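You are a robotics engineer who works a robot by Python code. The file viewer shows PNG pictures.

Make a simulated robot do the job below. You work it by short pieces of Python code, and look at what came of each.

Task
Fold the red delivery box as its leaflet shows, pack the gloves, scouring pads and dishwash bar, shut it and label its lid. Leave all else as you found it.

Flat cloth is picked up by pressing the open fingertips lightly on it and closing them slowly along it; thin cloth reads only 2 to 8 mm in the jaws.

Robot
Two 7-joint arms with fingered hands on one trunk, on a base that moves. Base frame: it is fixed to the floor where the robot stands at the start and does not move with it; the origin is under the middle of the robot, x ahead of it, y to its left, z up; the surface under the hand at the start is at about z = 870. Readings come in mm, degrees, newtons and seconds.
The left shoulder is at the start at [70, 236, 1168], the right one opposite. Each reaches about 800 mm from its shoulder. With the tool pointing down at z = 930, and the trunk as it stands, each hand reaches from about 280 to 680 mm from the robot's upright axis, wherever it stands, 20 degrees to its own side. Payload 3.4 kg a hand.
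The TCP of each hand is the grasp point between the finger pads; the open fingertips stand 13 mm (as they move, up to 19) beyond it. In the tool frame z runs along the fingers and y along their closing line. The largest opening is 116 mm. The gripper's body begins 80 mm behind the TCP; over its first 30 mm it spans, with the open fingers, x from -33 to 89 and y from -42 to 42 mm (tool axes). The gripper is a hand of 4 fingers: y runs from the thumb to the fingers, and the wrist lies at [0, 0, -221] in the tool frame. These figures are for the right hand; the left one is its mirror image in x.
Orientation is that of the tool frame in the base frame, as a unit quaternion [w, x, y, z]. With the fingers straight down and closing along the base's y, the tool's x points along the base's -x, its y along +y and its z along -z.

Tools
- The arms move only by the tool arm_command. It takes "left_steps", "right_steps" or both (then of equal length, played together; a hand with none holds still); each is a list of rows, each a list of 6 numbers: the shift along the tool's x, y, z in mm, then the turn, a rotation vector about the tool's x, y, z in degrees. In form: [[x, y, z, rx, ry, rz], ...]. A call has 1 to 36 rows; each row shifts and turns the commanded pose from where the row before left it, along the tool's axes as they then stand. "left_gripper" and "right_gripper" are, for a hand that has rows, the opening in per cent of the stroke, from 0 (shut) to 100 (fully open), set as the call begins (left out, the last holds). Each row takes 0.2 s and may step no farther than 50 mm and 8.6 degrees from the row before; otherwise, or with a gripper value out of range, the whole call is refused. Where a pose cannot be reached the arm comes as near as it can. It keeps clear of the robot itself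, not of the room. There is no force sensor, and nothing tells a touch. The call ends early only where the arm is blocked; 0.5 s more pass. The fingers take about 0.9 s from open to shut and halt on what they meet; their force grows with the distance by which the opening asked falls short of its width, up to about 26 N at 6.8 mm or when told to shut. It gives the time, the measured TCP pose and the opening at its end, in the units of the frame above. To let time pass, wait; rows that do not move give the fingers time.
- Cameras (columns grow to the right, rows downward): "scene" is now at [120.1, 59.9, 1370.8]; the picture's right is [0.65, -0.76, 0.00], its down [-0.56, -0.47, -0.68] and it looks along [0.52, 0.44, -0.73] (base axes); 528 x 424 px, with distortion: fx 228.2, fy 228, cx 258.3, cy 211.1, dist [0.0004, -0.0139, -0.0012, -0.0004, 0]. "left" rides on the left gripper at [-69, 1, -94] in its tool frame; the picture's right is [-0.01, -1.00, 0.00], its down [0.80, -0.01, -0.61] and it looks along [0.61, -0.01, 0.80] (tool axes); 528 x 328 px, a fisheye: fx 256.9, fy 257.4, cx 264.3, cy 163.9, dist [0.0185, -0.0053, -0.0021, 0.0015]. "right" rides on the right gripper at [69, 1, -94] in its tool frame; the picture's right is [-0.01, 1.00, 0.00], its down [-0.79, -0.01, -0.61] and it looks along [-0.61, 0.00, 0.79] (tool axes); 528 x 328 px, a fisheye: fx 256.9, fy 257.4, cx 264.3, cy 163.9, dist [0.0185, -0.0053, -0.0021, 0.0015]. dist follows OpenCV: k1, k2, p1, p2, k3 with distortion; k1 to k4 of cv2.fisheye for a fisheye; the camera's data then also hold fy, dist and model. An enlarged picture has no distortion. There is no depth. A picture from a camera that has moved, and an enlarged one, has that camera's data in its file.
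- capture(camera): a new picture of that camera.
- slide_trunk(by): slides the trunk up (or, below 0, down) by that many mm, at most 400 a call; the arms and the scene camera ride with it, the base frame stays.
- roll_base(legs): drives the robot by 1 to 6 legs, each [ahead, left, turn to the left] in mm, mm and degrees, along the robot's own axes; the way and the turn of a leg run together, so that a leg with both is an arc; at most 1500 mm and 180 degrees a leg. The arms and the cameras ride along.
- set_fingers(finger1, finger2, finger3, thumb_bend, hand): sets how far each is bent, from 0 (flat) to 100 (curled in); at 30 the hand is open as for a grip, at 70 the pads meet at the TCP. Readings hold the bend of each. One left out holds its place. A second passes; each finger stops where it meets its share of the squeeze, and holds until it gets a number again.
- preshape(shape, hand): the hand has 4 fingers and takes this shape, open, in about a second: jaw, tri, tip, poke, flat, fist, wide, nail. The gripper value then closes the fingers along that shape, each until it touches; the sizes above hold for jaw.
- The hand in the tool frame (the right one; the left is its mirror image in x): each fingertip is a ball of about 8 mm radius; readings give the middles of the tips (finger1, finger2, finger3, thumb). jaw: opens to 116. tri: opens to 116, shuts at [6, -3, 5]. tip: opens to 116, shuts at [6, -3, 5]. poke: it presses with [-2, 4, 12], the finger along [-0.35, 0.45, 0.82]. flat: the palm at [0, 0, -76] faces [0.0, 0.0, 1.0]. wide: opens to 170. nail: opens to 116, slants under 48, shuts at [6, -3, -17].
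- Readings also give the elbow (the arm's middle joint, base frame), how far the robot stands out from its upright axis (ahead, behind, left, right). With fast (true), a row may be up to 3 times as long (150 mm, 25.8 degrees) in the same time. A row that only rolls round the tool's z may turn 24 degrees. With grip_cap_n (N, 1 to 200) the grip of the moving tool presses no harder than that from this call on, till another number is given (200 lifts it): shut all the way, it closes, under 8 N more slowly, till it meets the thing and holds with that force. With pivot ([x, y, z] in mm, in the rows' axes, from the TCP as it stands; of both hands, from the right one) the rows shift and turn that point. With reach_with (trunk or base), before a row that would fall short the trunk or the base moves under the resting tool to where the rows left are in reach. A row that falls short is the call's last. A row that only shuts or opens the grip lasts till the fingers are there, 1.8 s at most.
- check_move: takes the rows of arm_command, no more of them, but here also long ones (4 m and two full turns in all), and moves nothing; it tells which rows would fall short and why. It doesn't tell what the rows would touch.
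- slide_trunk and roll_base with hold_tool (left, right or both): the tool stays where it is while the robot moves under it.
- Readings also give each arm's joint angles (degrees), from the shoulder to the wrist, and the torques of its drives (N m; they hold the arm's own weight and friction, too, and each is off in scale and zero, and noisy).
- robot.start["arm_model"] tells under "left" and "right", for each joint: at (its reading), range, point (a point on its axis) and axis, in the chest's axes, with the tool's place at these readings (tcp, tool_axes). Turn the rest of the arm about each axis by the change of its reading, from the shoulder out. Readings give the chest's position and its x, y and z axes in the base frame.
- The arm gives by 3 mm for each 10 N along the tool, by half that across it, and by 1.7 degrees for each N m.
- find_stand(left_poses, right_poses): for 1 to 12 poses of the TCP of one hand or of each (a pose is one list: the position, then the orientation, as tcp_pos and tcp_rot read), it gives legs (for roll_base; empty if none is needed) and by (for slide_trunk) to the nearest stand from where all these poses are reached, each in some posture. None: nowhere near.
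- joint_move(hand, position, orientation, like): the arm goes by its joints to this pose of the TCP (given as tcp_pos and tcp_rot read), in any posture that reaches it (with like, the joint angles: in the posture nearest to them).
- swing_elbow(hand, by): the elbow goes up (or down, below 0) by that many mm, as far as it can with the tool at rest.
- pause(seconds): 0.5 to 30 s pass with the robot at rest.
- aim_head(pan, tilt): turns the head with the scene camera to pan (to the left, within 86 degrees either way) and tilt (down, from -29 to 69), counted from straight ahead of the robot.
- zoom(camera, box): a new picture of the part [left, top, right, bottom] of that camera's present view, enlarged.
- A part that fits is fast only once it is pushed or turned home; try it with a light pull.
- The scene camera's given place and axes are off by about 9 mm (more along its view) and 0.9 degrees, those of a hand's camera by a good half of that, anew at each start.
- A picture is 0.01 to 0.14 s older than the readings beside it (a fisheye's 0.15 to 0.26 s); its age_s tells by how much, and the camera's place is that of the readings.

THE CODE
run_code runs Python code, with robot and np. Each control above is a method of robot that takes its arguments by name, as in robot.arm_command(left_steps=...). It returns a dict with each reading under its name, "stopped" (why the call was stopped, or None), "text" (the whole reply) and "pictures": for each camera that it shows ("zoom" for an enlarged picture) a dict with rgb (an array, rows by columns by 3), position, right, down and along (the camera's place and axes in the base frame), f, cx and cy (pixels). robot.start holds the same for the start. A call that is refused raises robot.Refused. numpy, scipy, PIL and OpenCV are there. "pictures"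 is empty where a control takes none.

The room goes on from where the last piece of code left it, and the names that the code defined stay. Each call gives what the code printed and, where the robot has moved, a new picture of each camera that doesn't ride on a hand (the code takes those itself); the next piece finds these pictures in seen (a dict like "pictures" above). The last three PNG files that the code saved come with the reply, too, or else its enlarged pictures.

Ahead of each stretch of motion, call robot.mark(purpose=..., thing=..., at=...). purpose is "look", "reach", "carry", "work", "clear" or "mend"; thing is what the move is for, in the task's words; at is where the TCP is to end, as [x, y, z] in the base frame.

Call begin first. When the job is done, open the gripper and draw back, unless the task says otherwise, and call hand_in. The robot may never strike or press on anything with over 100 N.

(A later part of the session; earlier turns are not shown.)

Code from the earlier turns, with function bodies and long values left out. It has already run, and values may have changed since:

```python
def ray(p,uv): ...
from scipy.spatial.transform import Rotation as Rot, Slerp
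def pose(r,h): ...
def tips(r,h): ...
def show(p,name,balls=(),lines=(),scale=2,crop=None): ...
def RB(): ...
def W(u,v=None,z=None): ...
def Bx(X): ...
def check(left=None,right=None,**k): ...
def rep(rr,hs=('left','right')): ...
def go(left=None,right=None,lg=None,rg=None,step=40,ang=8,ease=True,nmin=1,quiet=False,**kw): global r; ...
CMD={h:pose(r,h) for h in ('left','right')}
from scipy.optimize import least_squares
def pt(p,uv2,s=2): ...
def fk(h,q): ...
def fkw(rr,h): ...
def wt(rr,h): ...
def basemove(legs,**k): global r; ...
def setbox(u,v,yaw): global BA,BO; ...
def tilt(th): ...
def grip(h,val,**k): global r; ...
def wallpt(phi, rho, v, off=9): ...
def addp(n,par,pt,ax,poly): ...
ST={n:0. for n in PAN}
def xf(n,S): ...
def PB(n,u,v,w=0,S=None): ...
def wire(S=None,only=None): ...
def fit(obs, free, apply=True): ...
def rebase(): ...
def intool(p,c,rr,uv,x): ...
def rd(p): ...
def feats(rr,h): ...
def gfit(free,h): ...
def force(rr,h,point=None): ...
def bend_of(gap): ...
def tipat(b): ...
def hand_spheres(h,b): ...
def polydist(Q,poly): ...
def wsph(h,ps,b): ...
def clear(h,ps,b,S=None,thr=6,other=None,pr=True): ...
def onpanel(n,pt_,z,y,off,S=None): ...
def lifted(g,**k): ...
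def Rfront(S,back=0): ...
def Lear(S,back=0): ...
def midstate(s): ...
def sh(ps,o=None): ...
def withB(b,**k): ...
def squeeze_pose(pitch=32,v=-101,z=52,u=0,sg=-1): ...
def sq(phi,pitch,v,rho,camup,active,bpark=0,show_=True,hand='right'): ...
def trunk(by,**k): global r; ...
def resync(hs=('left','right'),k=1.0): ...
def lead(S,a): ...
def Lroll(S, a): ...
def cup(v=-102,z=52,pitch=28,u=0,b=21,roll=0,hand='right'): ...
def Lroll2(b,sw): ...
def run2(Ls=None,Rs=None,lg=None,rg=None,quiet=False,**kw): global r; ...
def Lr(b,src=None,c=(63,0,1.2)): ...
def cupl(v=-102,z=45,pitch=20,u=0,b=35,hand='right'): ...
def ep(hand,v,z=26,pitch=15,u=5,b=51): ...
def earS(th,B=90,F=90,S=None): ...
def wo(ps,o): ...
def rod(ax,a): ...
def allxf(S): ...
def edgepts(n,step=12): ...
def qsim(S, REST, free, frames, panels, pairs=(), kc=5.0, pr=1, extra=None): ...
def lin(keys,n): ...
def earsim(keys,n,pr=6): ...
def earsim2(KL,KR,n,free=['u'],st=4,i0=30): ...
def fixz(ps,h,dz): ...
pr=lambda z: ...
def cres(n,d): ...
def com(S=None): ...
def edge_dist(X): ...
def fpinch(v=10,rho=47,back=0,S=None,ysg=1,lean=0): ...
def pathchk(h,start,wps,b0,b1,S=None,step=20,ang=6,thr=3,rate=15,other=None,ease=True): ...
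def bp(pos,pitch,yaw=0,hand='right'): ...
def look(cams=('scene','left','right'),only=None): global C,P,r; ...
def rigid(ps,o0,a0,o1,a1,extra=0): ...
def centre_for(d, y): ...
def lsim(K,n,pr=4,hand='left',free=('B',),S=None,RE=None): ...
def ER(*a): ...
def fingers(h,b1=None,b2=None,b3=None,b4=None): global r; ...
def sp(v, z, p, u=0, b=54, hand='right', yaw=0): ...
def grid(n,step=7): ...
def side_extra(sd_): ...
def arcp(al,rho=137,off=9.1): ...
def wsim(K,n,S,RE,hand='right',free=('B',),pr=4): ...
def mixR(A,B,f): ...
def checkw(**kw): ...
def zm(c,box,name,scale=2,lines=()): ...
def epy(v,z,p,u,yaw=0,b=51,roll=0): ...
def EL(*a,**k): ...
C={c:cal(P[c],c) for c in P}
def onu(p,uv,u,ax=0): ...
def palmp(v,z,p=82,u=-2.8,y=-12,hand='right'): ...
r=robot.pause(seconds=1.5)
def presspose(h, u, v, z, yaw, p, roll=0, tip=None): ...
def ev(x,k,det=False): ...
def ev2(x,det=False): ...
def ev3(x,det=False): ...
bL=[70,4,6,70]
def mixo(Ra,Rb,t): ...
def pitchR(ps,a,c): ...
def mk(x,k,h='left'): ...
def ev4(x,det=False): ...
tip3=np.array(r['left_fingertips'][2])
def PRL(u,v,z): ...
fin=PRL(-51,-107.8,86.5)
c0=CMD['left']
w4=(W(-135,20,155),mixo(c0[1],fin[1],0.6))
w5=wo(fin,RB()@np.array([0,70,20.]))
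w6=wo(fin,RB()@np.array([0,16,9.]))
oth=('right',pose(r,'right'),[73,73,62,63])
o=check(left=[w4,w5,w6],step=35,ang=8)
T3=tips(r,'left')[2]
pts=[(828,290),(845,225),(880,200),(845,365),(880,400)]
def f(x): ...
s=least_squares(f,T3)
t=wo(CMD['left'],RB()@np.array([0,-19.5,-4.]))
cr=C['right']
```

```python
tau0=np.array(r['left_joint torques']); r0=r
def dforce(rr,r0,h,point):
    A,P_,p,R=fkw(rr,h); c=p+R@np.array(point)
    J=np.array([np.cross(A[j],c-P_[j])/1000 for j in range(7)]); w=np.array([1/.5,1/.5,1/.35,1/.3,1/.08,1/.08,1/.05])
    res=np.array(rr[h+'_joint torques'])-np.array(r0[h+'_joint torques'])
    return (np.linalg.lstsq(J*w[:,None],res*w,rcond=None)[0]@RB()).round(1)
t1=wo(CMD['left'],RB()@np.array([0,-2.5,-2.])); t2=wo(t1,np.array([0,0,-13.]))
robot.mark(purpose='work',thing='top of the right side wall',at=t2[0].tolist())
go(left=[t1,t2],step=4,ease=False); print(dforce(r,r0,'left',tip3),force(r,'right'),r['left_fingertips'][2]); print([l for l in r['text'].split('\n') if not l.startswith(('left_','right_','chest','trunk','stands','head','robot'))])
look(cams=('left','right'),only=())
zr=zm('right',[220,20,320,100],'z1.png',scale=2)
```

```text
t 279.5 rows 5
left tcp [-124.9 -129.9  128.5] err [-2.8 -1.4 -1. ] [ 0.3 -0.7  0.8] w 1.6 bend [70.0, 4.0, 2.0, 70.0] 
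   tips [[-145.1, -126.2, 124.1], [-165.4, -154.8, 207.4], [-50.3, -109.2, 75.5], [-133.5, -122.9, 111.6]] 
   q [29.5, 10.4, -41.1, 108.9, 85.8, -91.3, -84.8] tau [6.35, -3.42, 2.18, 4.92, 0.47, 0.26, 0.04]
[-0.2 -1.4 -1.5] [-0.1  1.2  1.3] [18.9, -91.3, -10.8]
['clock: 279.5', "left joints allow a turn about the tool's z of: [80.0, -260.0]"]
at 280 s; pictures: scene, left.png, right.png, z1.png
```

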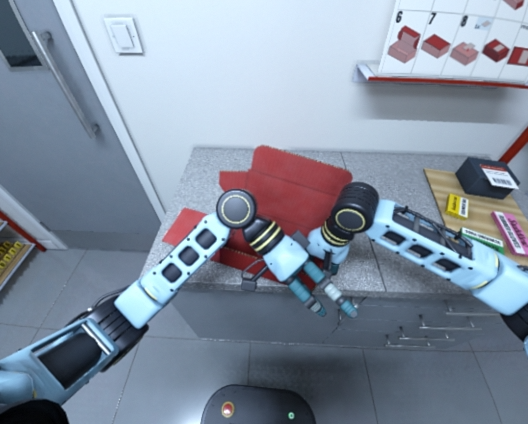

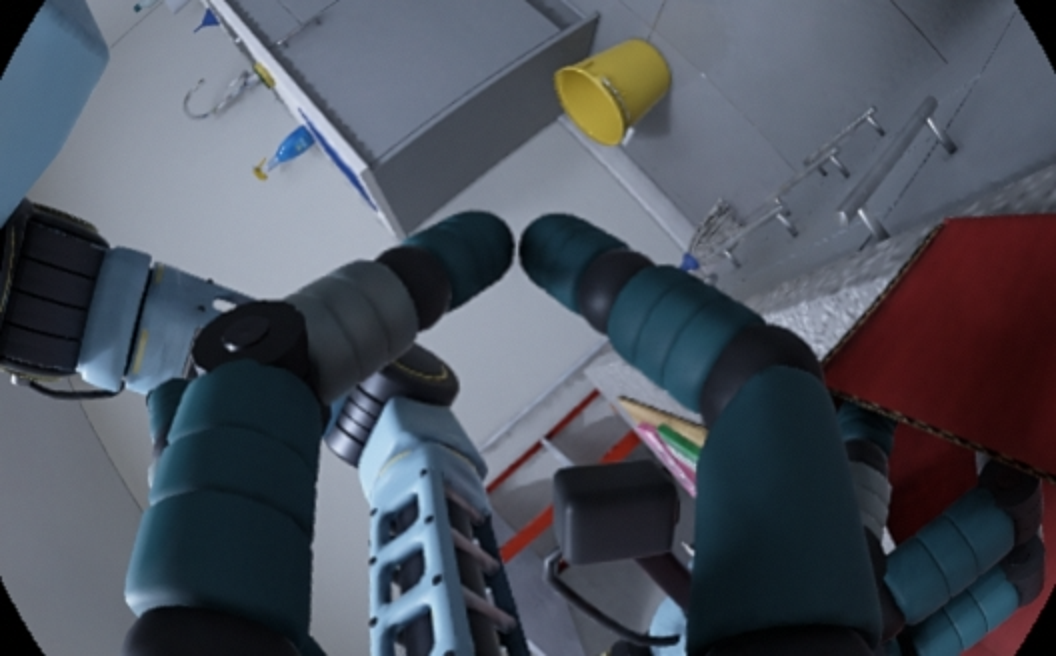

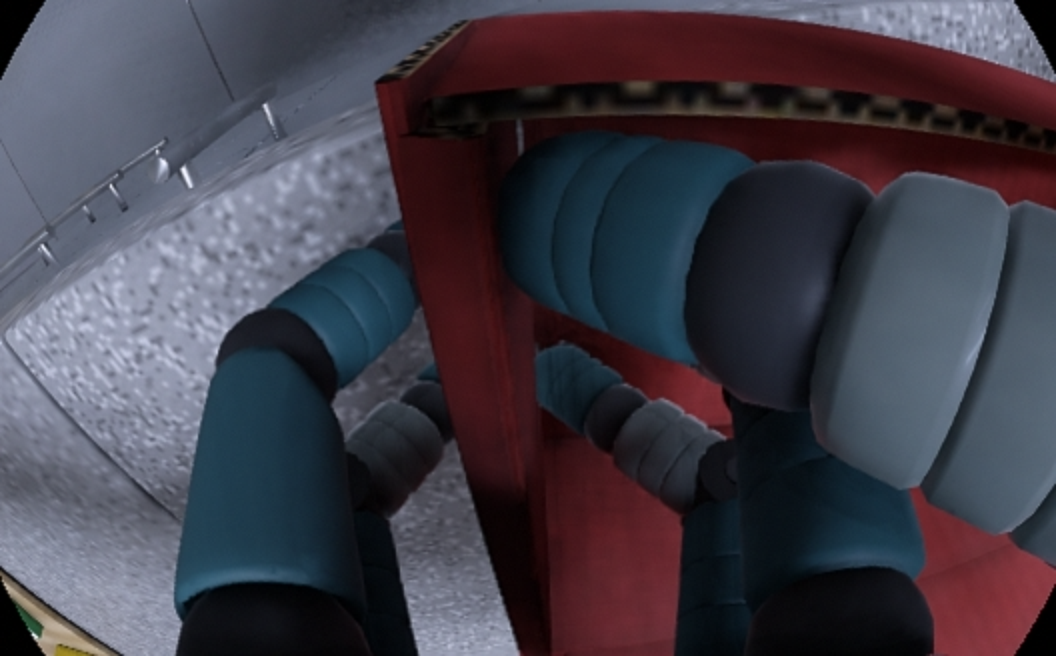

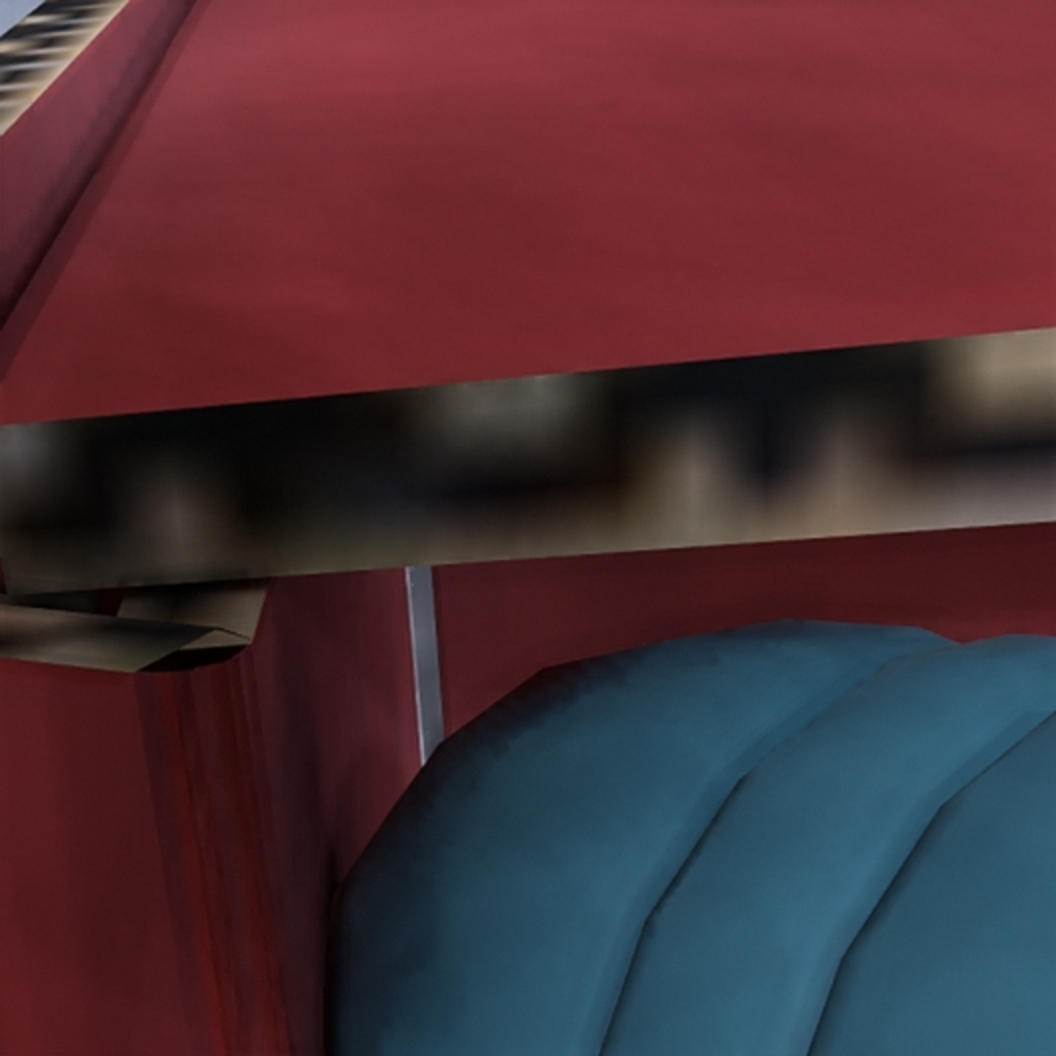

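```python
t1=wo(CMD['left'],RB()@np.array([0,5,5.])); t2=wo(CMD['left'],RB()@np.array([0,6,17.]))
robot.mark(purpose='mend',thing='top of the right side wall',at=t2[0].tolist())
go(left=[t1,t2],step=7,ease=False); rep(r,['right']); print(r['left_fingertips'][2])
look(cams=('left','right'),only=())
zl=zm('left',[400,160,470,240],'z1.png',scale=2)
```

```text
t 280.7 rows 3
left tcp [-124.4 -124.3  144.3] err [-2.3 -1.7 -2.2] [ 0.1 -0.4  0.7] w 1.6 bend [70.0, 4.0, 10.0, 70.0] 
   tips [[-144.6, -120.5, 140.0], [-164.7, -148.8, 223.5], [-57.1, -111.7, 93.0], [-133.0, -117.3, 127.4]] 
   q [31.0, 10.4, -39.8, 110.0, 87.5, -92.7, -82.6] tau [7.4, -3.58, 2.92, 4.61, 0.49, 0.23, 0.07]
right tcp [  -2.6 -105.    26.5] err [ 1.2 -2.3 -1.1] [-0.9  0.2  0.1] w 7.4 bend [73.0, 72.0, 64.0, 66.0] 
   tips [[-21.5, -102.0, 24.7], [16.0, -100.8, 23.7], [16.1, -120.7, 18.2], [-20.7, -121.8, 16.2]] 
   q [55.3, 41.1, -66.3, 113.1, 68.0, -90.7, -11.7] tau [11.05, 1.47, 7.46, 1.89, -0.02, 0.21, 0.16]
[18.8, -83.4, -3.5]
at 281 s; pictures: scene, left.png, right.png, z1.png
```

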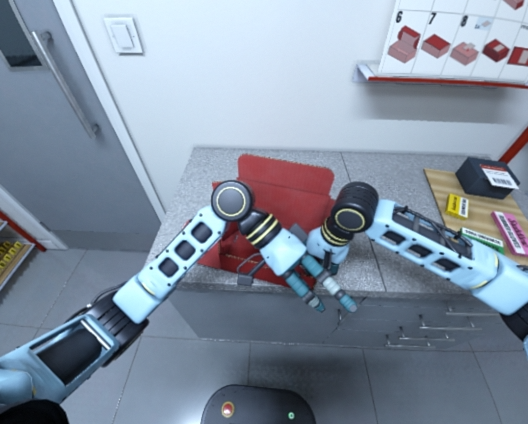

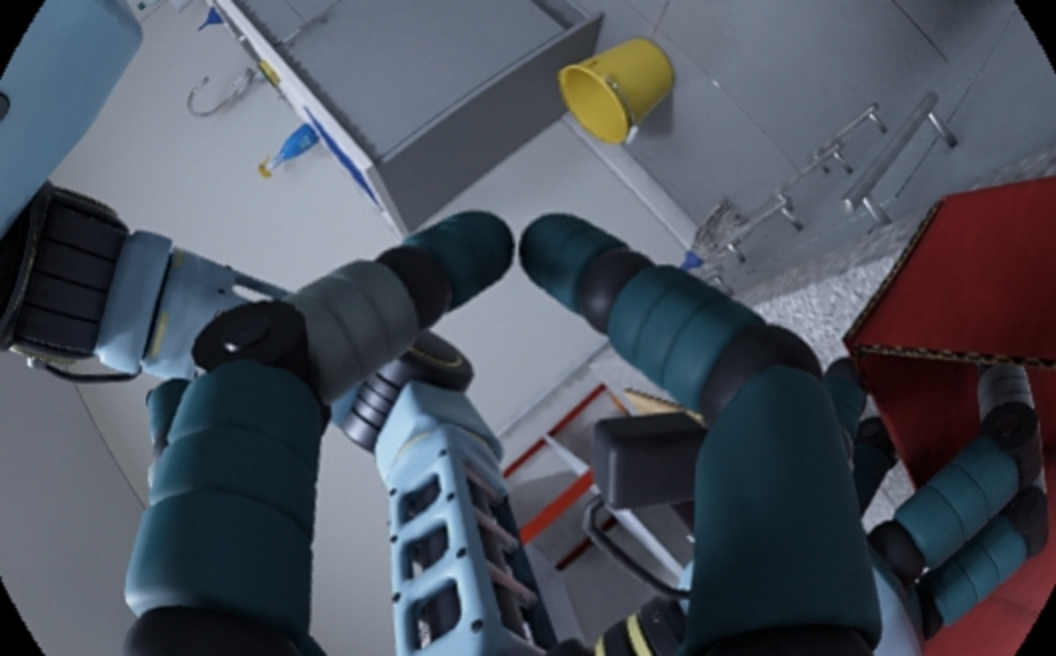

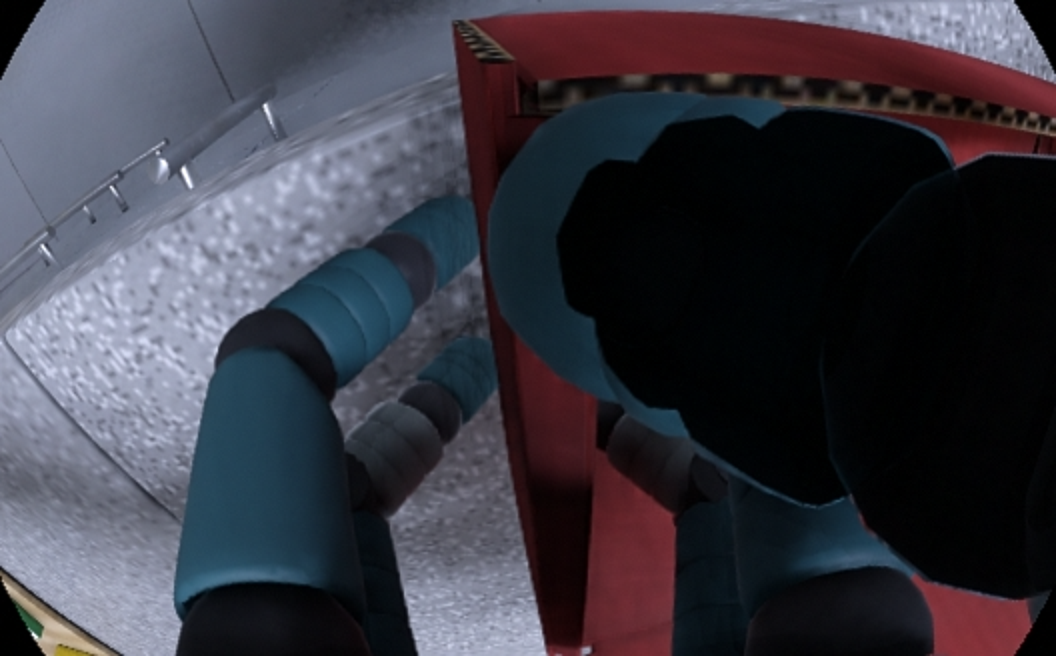

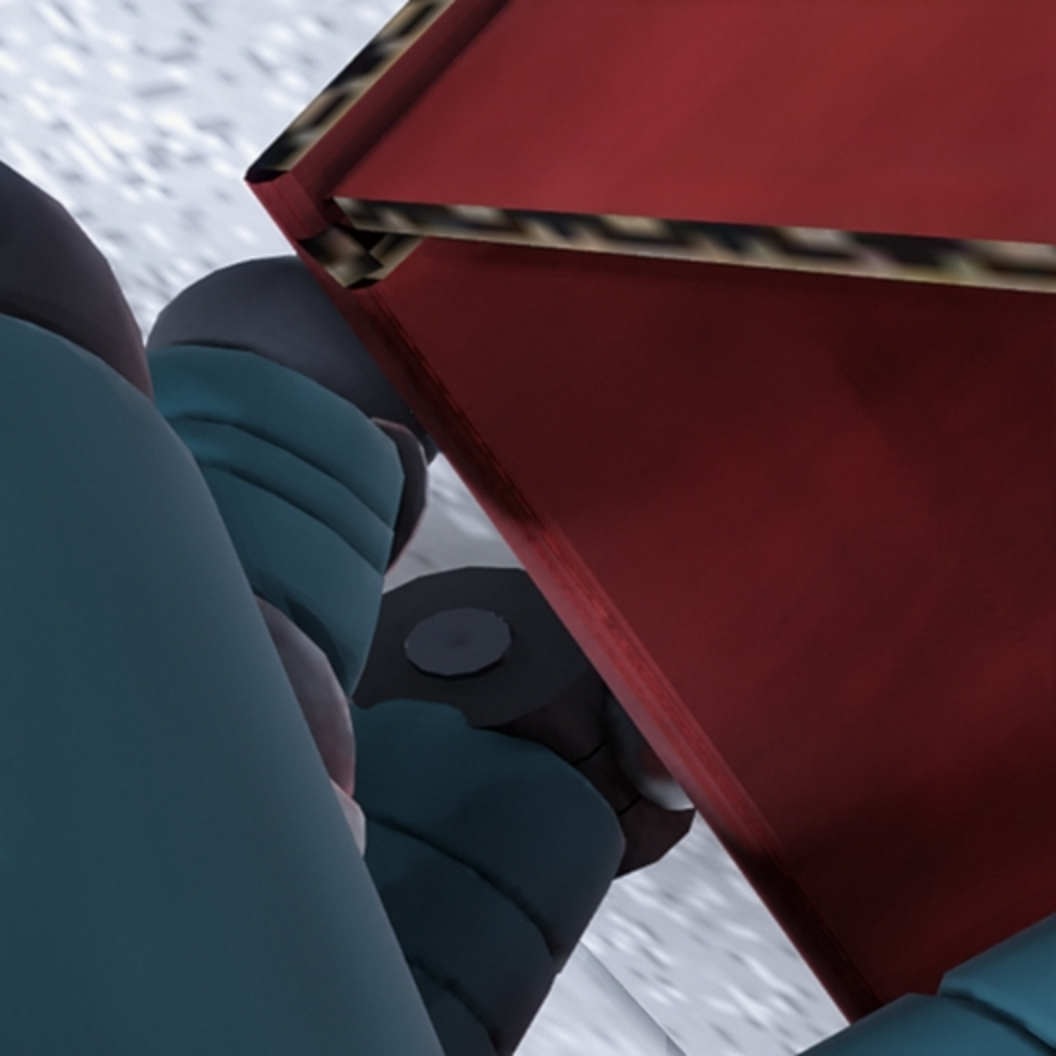

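```python
c0=CMD['left']
Rw=sp(100,50,42,0,54,'left',4)[1]
wa=wo(c0,RB()@np.array([0,70,14.])); wb=(W(-50,70,172),Rw)
ST.update(yaw=4,u=-7,v=0,roll=0,z=0,pitch=0)
oth=('right',pose(r,'right'),[73,73,62,63])
pathchk('left',pose(r,'left'),[wa,wb],[70,4,8,70],[70,4,8,70],thr=12,other=oth,step=35,ang=8)
o=check(left=[wa,wb],step=35,ang=8)
if 'every row' in o['text']:
    robot.mark(purpose='clear',thing='top of the right side wall',at=wb[0].tolist())
    go(left=[wa,wb],step=35,ang=8); rep(r,['right'])
    look(cams=('scene','left','right'),only=()); cr=C['right']; cl=C['left']
    zs=zm('scene',[190,130,360,310],'z1.png',scale=2)
```

```text
left 11 rows {'tip3/F': (11.0, 0.5), 'tip3/oR': (11.8, 0.5), 'tip3/sR': (6.7, 0.5), 'tip3/iR': (6.7, 0.5), 'fin3/otherhand': (9.6, 1.0)}
11 rows: every row is in reach
left fingertips at the last pose, as now bent (base frame): [[272.0, 510.0, 1045.0], [307.0, 464.0, 1114.0], [315.0, 574.0, 983.0], [274.0, 520.0, 1033.0]]
t 283.3 rows 11
left tcp [-55.3  69.  171.5] err [-5.3 -1.  -0.5] [-0.  -0.3  0.5] w 1.6 bend [70.0, 4.0, 10.0, 70.0] 
   tips [[-72.9, 58.2, 174.7], [-31.9, 17.1, 243.9], [-40.9, 128.7, 111.9], [-72.9, 69.6, 161.5]] 
   q [33.7, 31.3, -19.5, 112.8, 91.3, -98.7, -45.1] tau [7.95, 3.69, 3.56, 4.31, 0.26, 0.36, 0.07]
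right tcp [  -2.7 -104.5   26.5] err [ 1.2 -1.8 -1.1] [-1.   0.2  0.1] w 7.4 bend [73.0, 72.0, 63.0, 66.0] 
   tips [[-21.5, -101.5, 24.7], [15.9, -100.3, 23.7], [16.0, -120.2, 18.2], [-20.8, -121.3, 16.2]] 
   q [55.3, 41.1, -66.4, 113.0, 67.9, -90.6, -11.7] tau [10.81, 1.76, 7.48, 2.14, -0.02, 0.3, 0.15]
at 283 s; pictures: scene, left.png, right.png, z1.png
```

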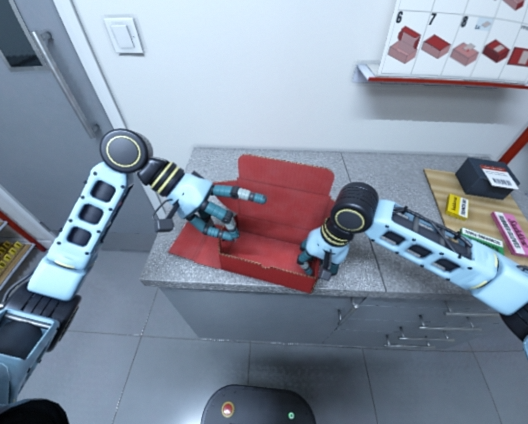

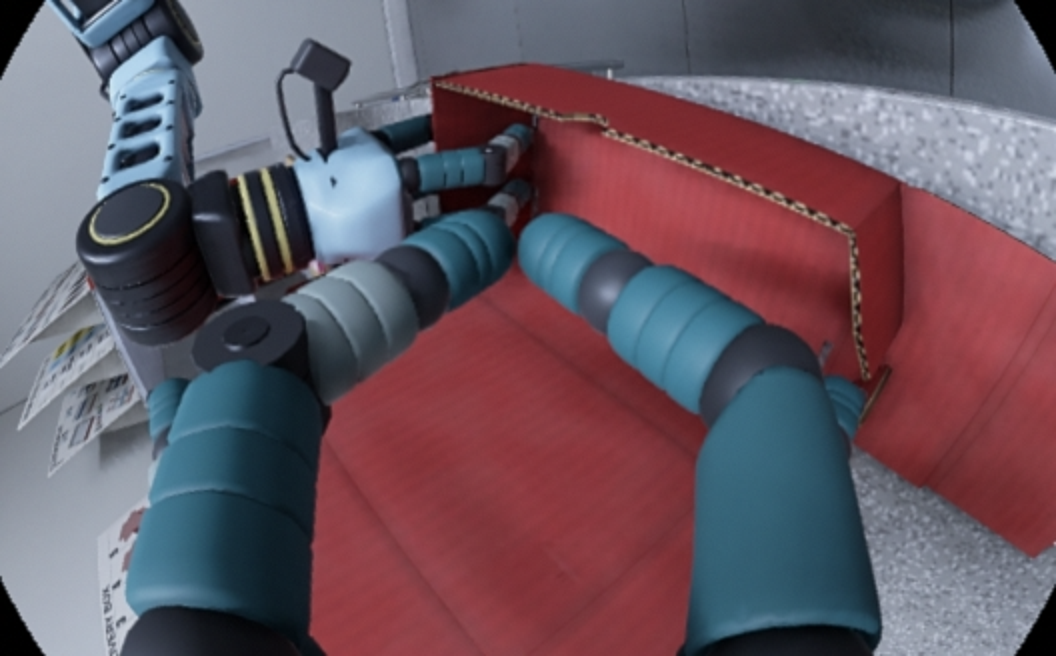

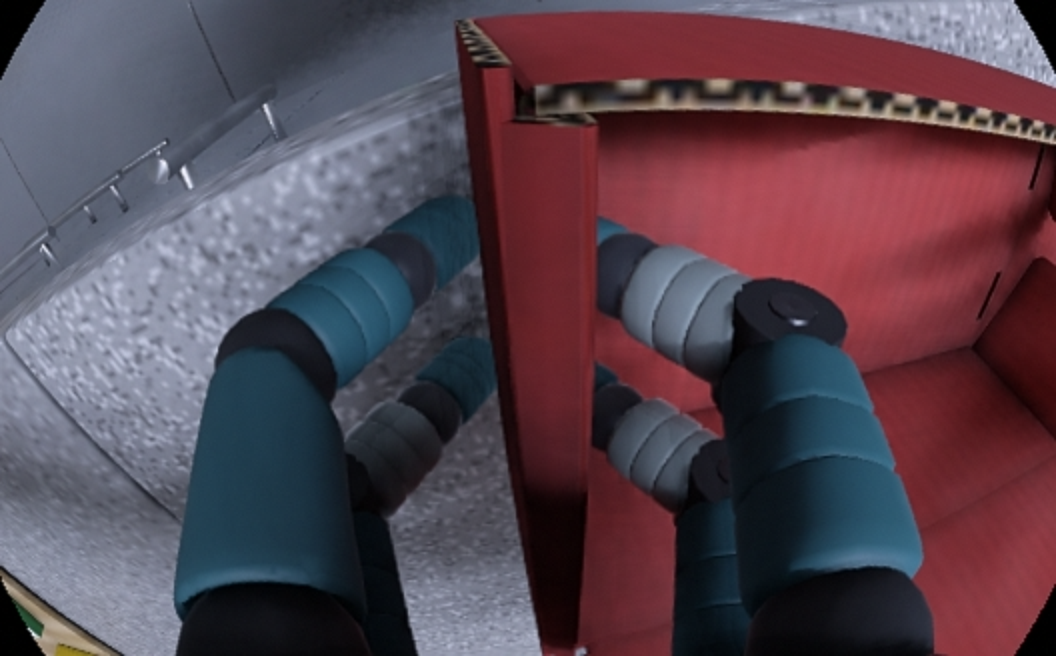

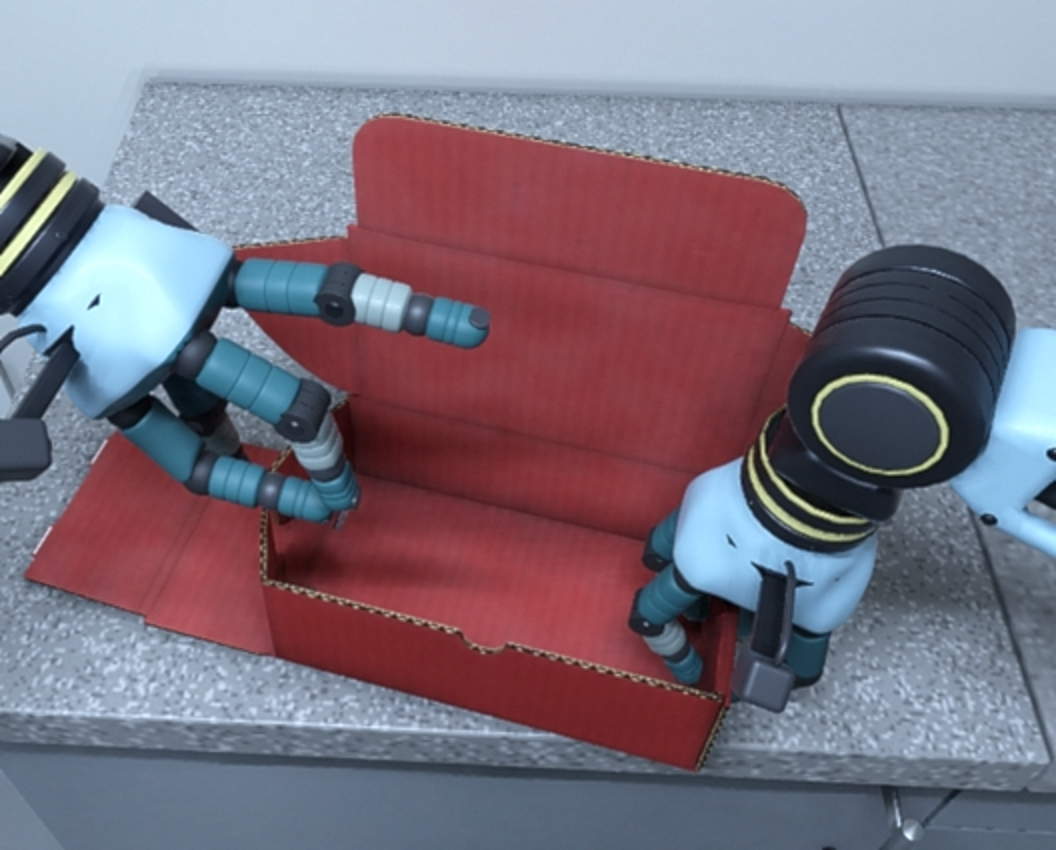

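```python
obs=[(zs,(264,579),2,'F',-135,110),(zs,(724,699),2,'F',-135,-110),(zs,(696,770),2,'base',-63,-113),(zs,(348,225),2,'lid',259,102),(zs,(25,578),2,'iL',-58,263),(zs,(145,624),2,'oL',-64,185.5),(zs,(274,655),2,'base',-63,113),(zs,(460,632),2,'F',-135,11),(zs,(506,645),2,'F',-135,-11),(zs,(791,311),2,'lid',259,-102),
     (cr,(495,66),2,'oR',-64,-185.5),(cr,(536,98),2,'F',-135,-110),(cr,(464,21),2,'oR',-64,-113),(cl,(850,233),2,'F',-135,110),(cl,(866,375),2,'eFL',-118,169),(cl,(436,82),2,'F',-135,-110),(cl,(1033,557),2,'iL',58,263)]
fit(obs,['u','v','yaw','B','F','lid','oR','eFL','roll','z','pitch'])
ST.update(roll=0,z=0,pitch=0); rebase(); rep(r,['right'])
print('inner crease',onu(cr,(592,122),78.3,2).round(1),onu(cr,(592,330),78.3,2).round(1))
z1=zm('left',[190,25,280,115],'z1.png',scale=2)
z2=zm('left',[245,45,285,110],'z2.png',scale=2)
```

```text
{'u': -6.3, 'v': 1.3, 'yaw': 3.1, 'B': 88.7, 'F': 93.2, 'lid': 0.0, 'oR': 90.4, 'eFL': 65.4, 'roll': 0.4, 'z': -0.7, 'pitch': 0.5} res [1.9 2.2 0.3 0.7 3.  0.5 2.  0.4 0.5 2.2 0.4 1.5 0.5 1.7 1.3 0.6 3.9]
box [330.  443.2] -5.0 counter edge u at v=-230,0,230: [-23.8, -74.4, -125.0]
right tcp [  -2.2 -105.8   26.5] err [ 1.1 -1.9 -1.1] [-1.   0.3  0.1] w 7.4 bend [73.0, 72.0, 63.0, 66.0] 
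   tips [[-20.8, -101.8, 24.7], [16.7, -102.6, 23.7], [15.7, -122.5, 18.2], [-21.1, -121.6, 16.2]] 
   q [55.3, 41.1, -66.4, 113.0, 67.9, -90.6, -11.7] tau [10.81, 1.76, 7.48, 2.14, -0.02, 0.3, 0.15]
inner crease [ -58.4 -106.    78.3] [ -37.4 -106.    78.3]
at 283 s; pictures: z1.png, z2.png
```

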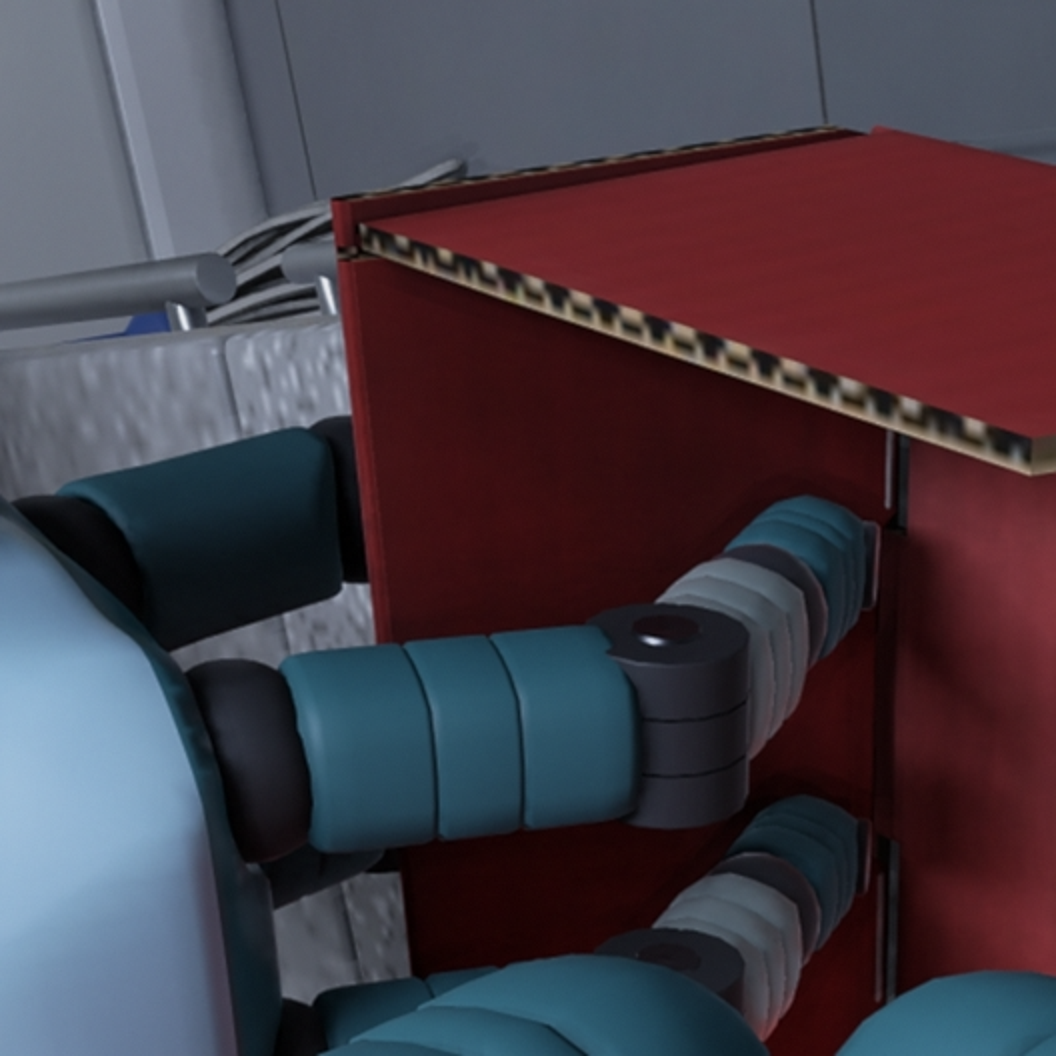

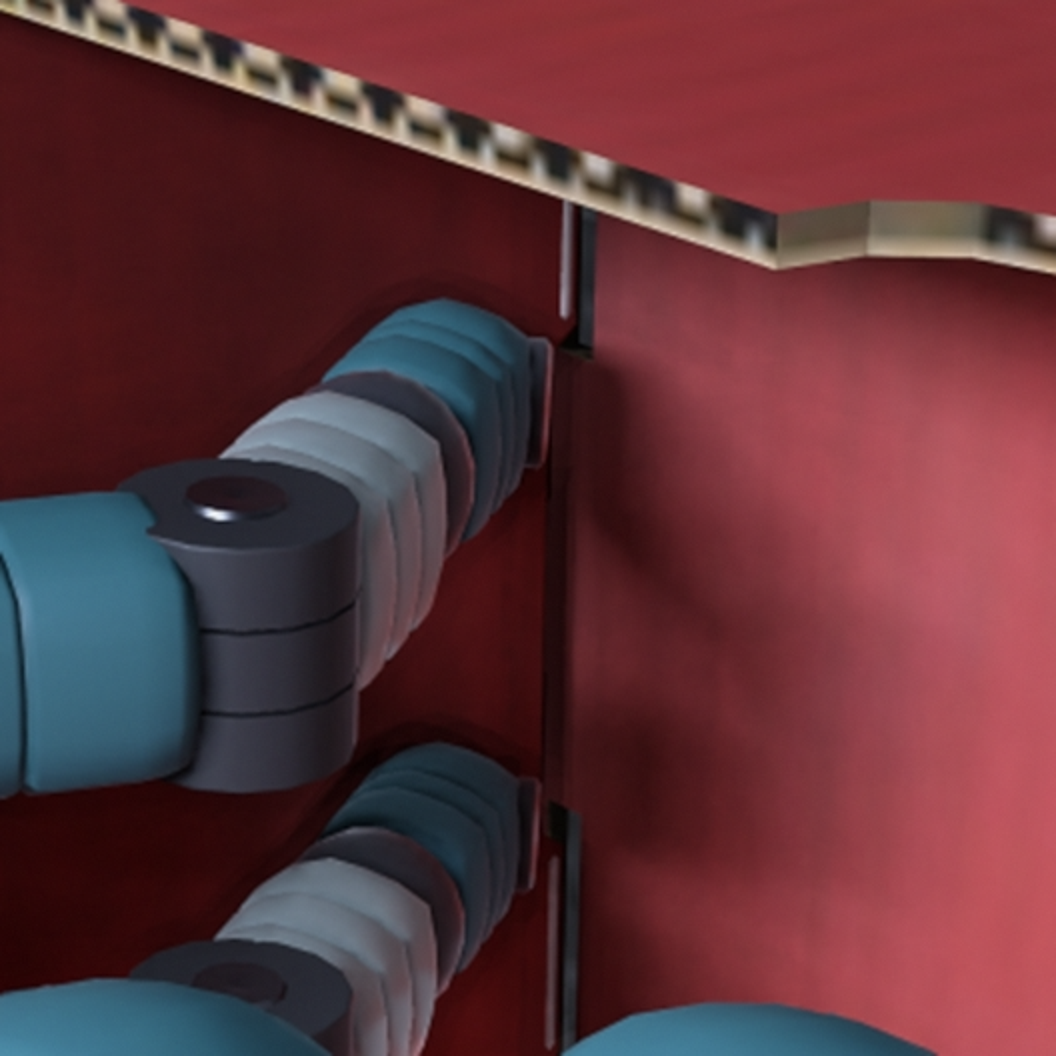

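```python
def rotb(ps,rv,c):
    Q=Rot.from_rotvec(RB()@np.radians(np.array(rv,float))).as_matrix(); return (W(c)+Q@(ps[0]-W(c)),Q@ps[1])
T=Bx(tips(r,'right')); pv=(T[1]+T[2])/2; print('pivot',pv)
p0=pose(r,'right'); print((RB().T@p0[1]).round(3))
for th in (22,26,29):
    q=rotb(rotb(p0,[-8.5,0,0],pv),[0,-th,0],pv)
    print(th,(RB().T@q[1][:,2]).round(2),'edge',[Bx(q[0]+q[1]@np.array(x,float)).round(1).tolist() for x in ((28,-7,-83),(25,-7,-76),(12,-7,-76),(19,29,-79),(69,1,-94))])
    clear('right',q,[5,72,63,5],thr=4)
q=rotb(rotb(CMD['right'],[-8.5,0,0],pv),[0,-29,0],pv)
o=check(right=[q],step=20,ang=5)
```

```text
pivot [  16.1768345  -112.58425261   20.94149864]
[[-0.999  0.049  0.003]
 [ 0.049  0.988  0.148]
 [ 0.004  0.148 -0.989]]
22 [ 0.38 -0.   -0.93] edge [[-60.1, -110.6, 84.4], [-54.7, -110.8, 79.0], [-42.6, -111.4, 83.9], [-48.6, -75.1, 84.7], [-101.8, -100.6, 79.3]]
right {'prox1/F': 2.4, 'tip2/eBR': 0.5, 'fin2/eBR': 4.0, 'tip2/oR': 3.3, 'tip3/oR': 2.0, 'body/sR': 2.9, 'tip2/iR': -2.2, 'fin2/iR': 1.3, 'body/iR': 2.9}
26 [ 0.44 -0.   -0.9 ] edge [[-64.3, -110.6, 78.9], [-58.5, -110.8, 74.0], [-46.9, -111.4, 79.7], [-52.9, -75.1, 80.1], [-105.6, -100.6, 70.9]]
right {'prox1/F': -3.1, 'body/F': 0.0, 'body/eFR': 2.5, 'tip2/eBR': 0.5, 'fin2/eBR': 4.0, 'tip2/oR': 3.3, 'tip3/oR': 2.0, 'body/oR': -0.9, 'body/sR': -1.4, 'tip2/iR': -2.2, 'fin2/iR': 1.3, 'body/iR': -1.0}
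29 [ 0.49 -0.   -0.87] edge [[-67.2, -110.6, 74.6], [-61.2, -110.8, 70.0], [-49.9, -111.4, 76.3], [-55.9, -75.1, 76.4], [-108.0, -100.6, 64.5]]
right {'prox1/F': -7.2, 'body/F': -2.7, 'body/eFR': -0.0, 'tip2/eBR': 0.5, 'fin2/eBR': 4.0, 'tip2/oR': 3.3, 'tip3/oR': 2.0, 'body/oR': -4.9, 'body/sR': -3.5, 'tip2/iR': -2.2, 'fin2/iR': 1.3, 'body/iR': -2.2}
8 rows: every row is in reach
right fingertips at the last pose, as now bent (base frame): [[302.0, 344.0, 874.0], [336.0, 341.0, 892.0], [334.0, 320.0, 889.0], [303.0, 322.0, 869.0]]
at 283 s; pictures: scene
```

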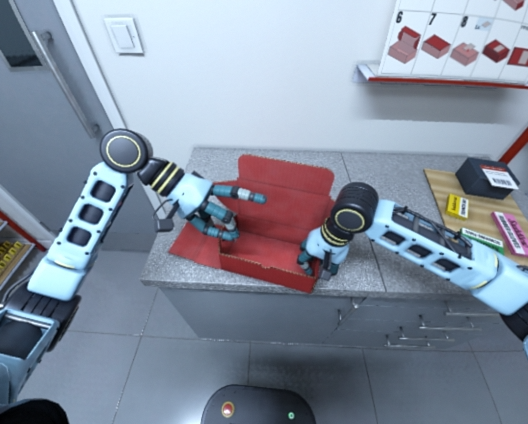

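```python
pcn=np.array([-2.5,-122,17.])
q=wo(rotb(CMD['right'],[-10,0,0],pcn),np.array([0,0,-5.]))
robot.mark(purpose='work',thing='right inner wall of the box',at=q[0].tolist())
go(right=[q],step=4,ang=3,ease=False); print(force(r,'right'), r['right_fingertips'])
look(cams=('right',),only=()); cr=C['right']
z2=zm('left',[245,45,285,110],'z2.png',scale=2)
z1=zm('left',[200,25,245,65],'z1.png',scale=2)
```

```text
t 284.7 rows 4
right tcp [  -2.9 -103.4   21.7] err [ 0.4 -1.1  2.4] [-1.2  0.1  0.1] w 6.6 bend [74.0, 73.0, 63.0, 66.0] 
   tips [[-22.0, -99.9, 20.6], [15.6, -101.7, 20.6], [15.0, -121.3, 16.6], [-21.8, -120.9, 14.3]] 
   q [59.3, 33.6, -70.9, 107.7, 65.3, -99.7, -8.6] tau [7.8, 1.52, 4.16, 0.54, 0.06, 0.15, 0.19]
[ -0.3   0.3 -10.3] [[19.3, 2.7, 0.9], [-18.4, 2.6, 1.2], [-18.7, -16.9, 5.8], [18.1, -18.1, 7.8]]
at 285 s; pictures: scene, right.png, z2.png, z1.png
```

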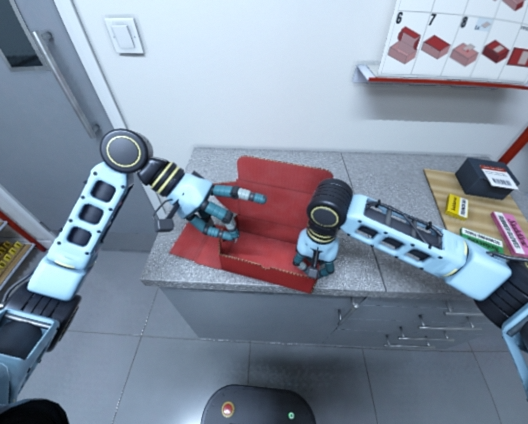

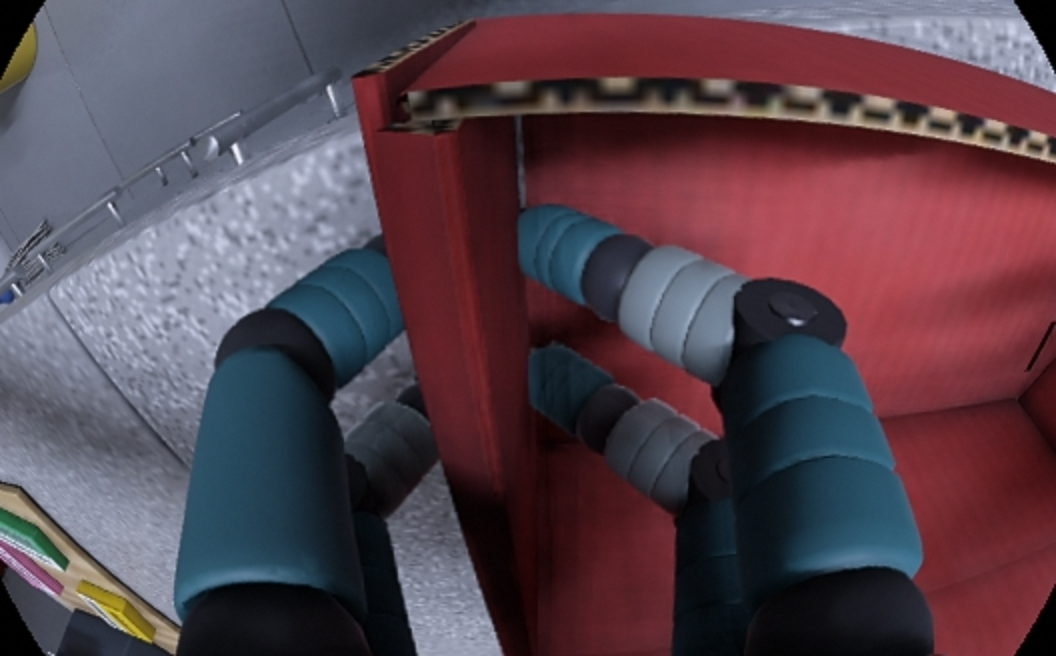

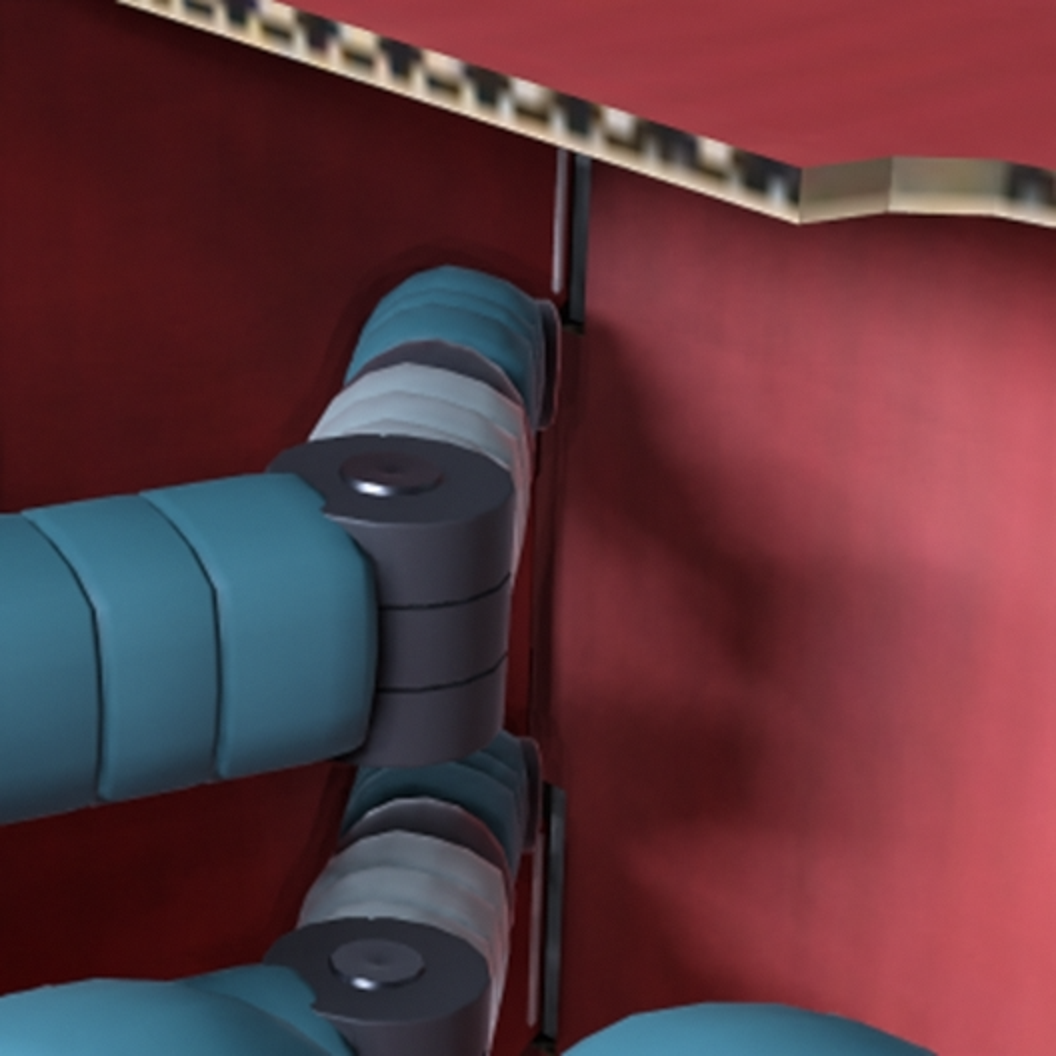

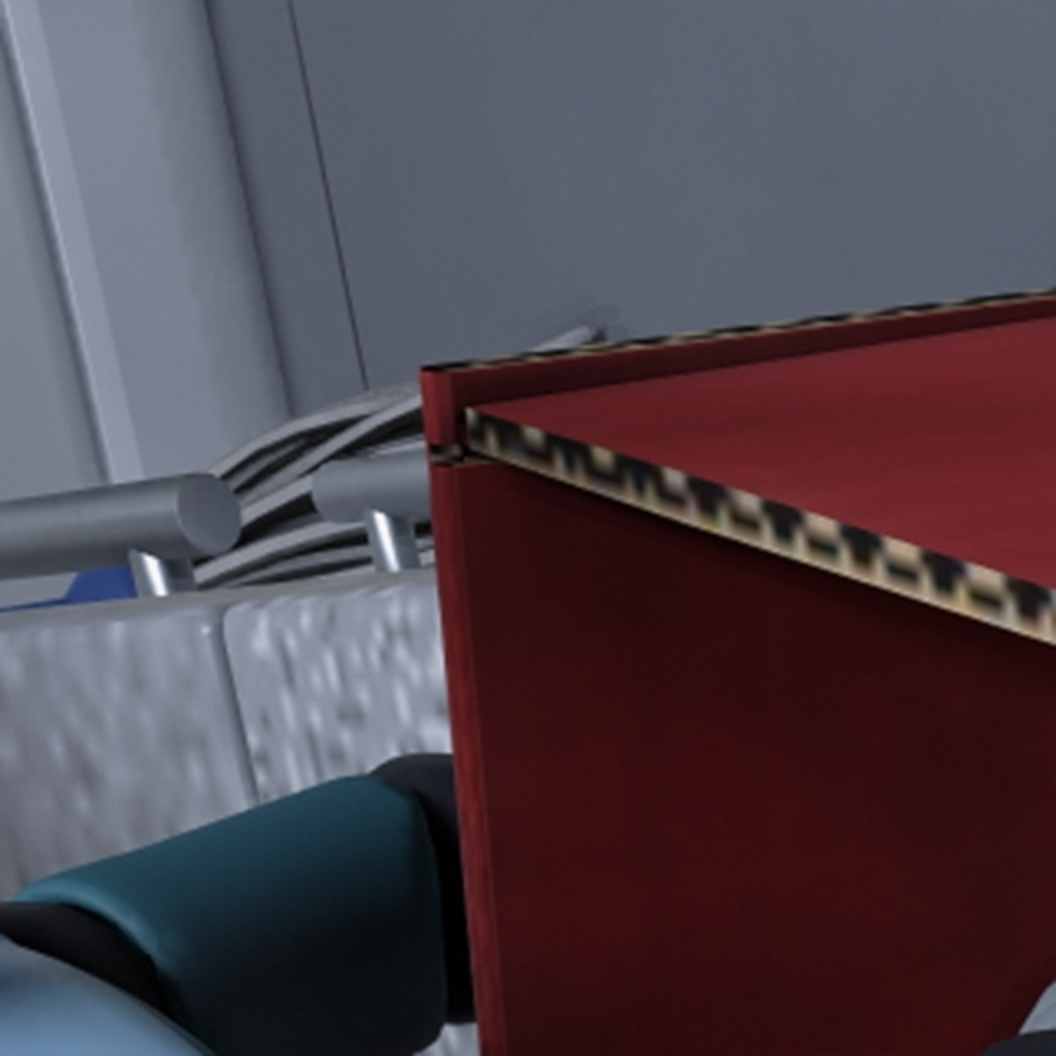

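```python
q=wo(CMD['right'],np.array([0,0,-9.]))
robot.mark(purpose='work',thing='right inner wall of the box',at=q[0].tolist())
go(right=[q],step=3,ang=3,ease=False); print(force(r,'right'), r['right_fingertips']); print([l for l in r['text'].split('\n') if not l.startswith(('left_','right_','chest','trunk','stands','head','robot'))])
look(cams=('right',),only=()); cr=C['right']
z2=zm('left',[245,45,285,110],'z2.png',scale=2)
zr=zm('right',[160,20,280,120],'z1.png',scale=2)
```

```text
t 285.8 rows 3
right tcp [  -2.9 -105.2   15. ] err [ 0.3 -2.9  4.7] [-1.4 -0.2  0. ] w 7.1 bend [73.0, 73.0, 64.0, 66.0] 
   tips [[-21.7, -101.1, 14.5], [16.4, -102.7, 13.6], [15.5, -122.5, 10.5], [-22.0, -122.1, 9.3]] 
   q [58.8, 33.6, -71.4, 107.2, 64.5, -99.1, -8.9] tau [5.1, 1.17, 2.4, 0.17, 0.27, 0.61, 0.17]
[ -0.8   2.3 -17.2] [[18.9, 3.2, 0.2], [-19.2, 3.5, 1.5], [-19.2, -16.2, 5.3], [18.3, -17.6, 6.1]]
['clock: 285.8', "right joints allow a turn about the tool's z of: [190.0, -160.0]"]
at 286 s; pictures: scene, right.png, z2.png, z1.png
```

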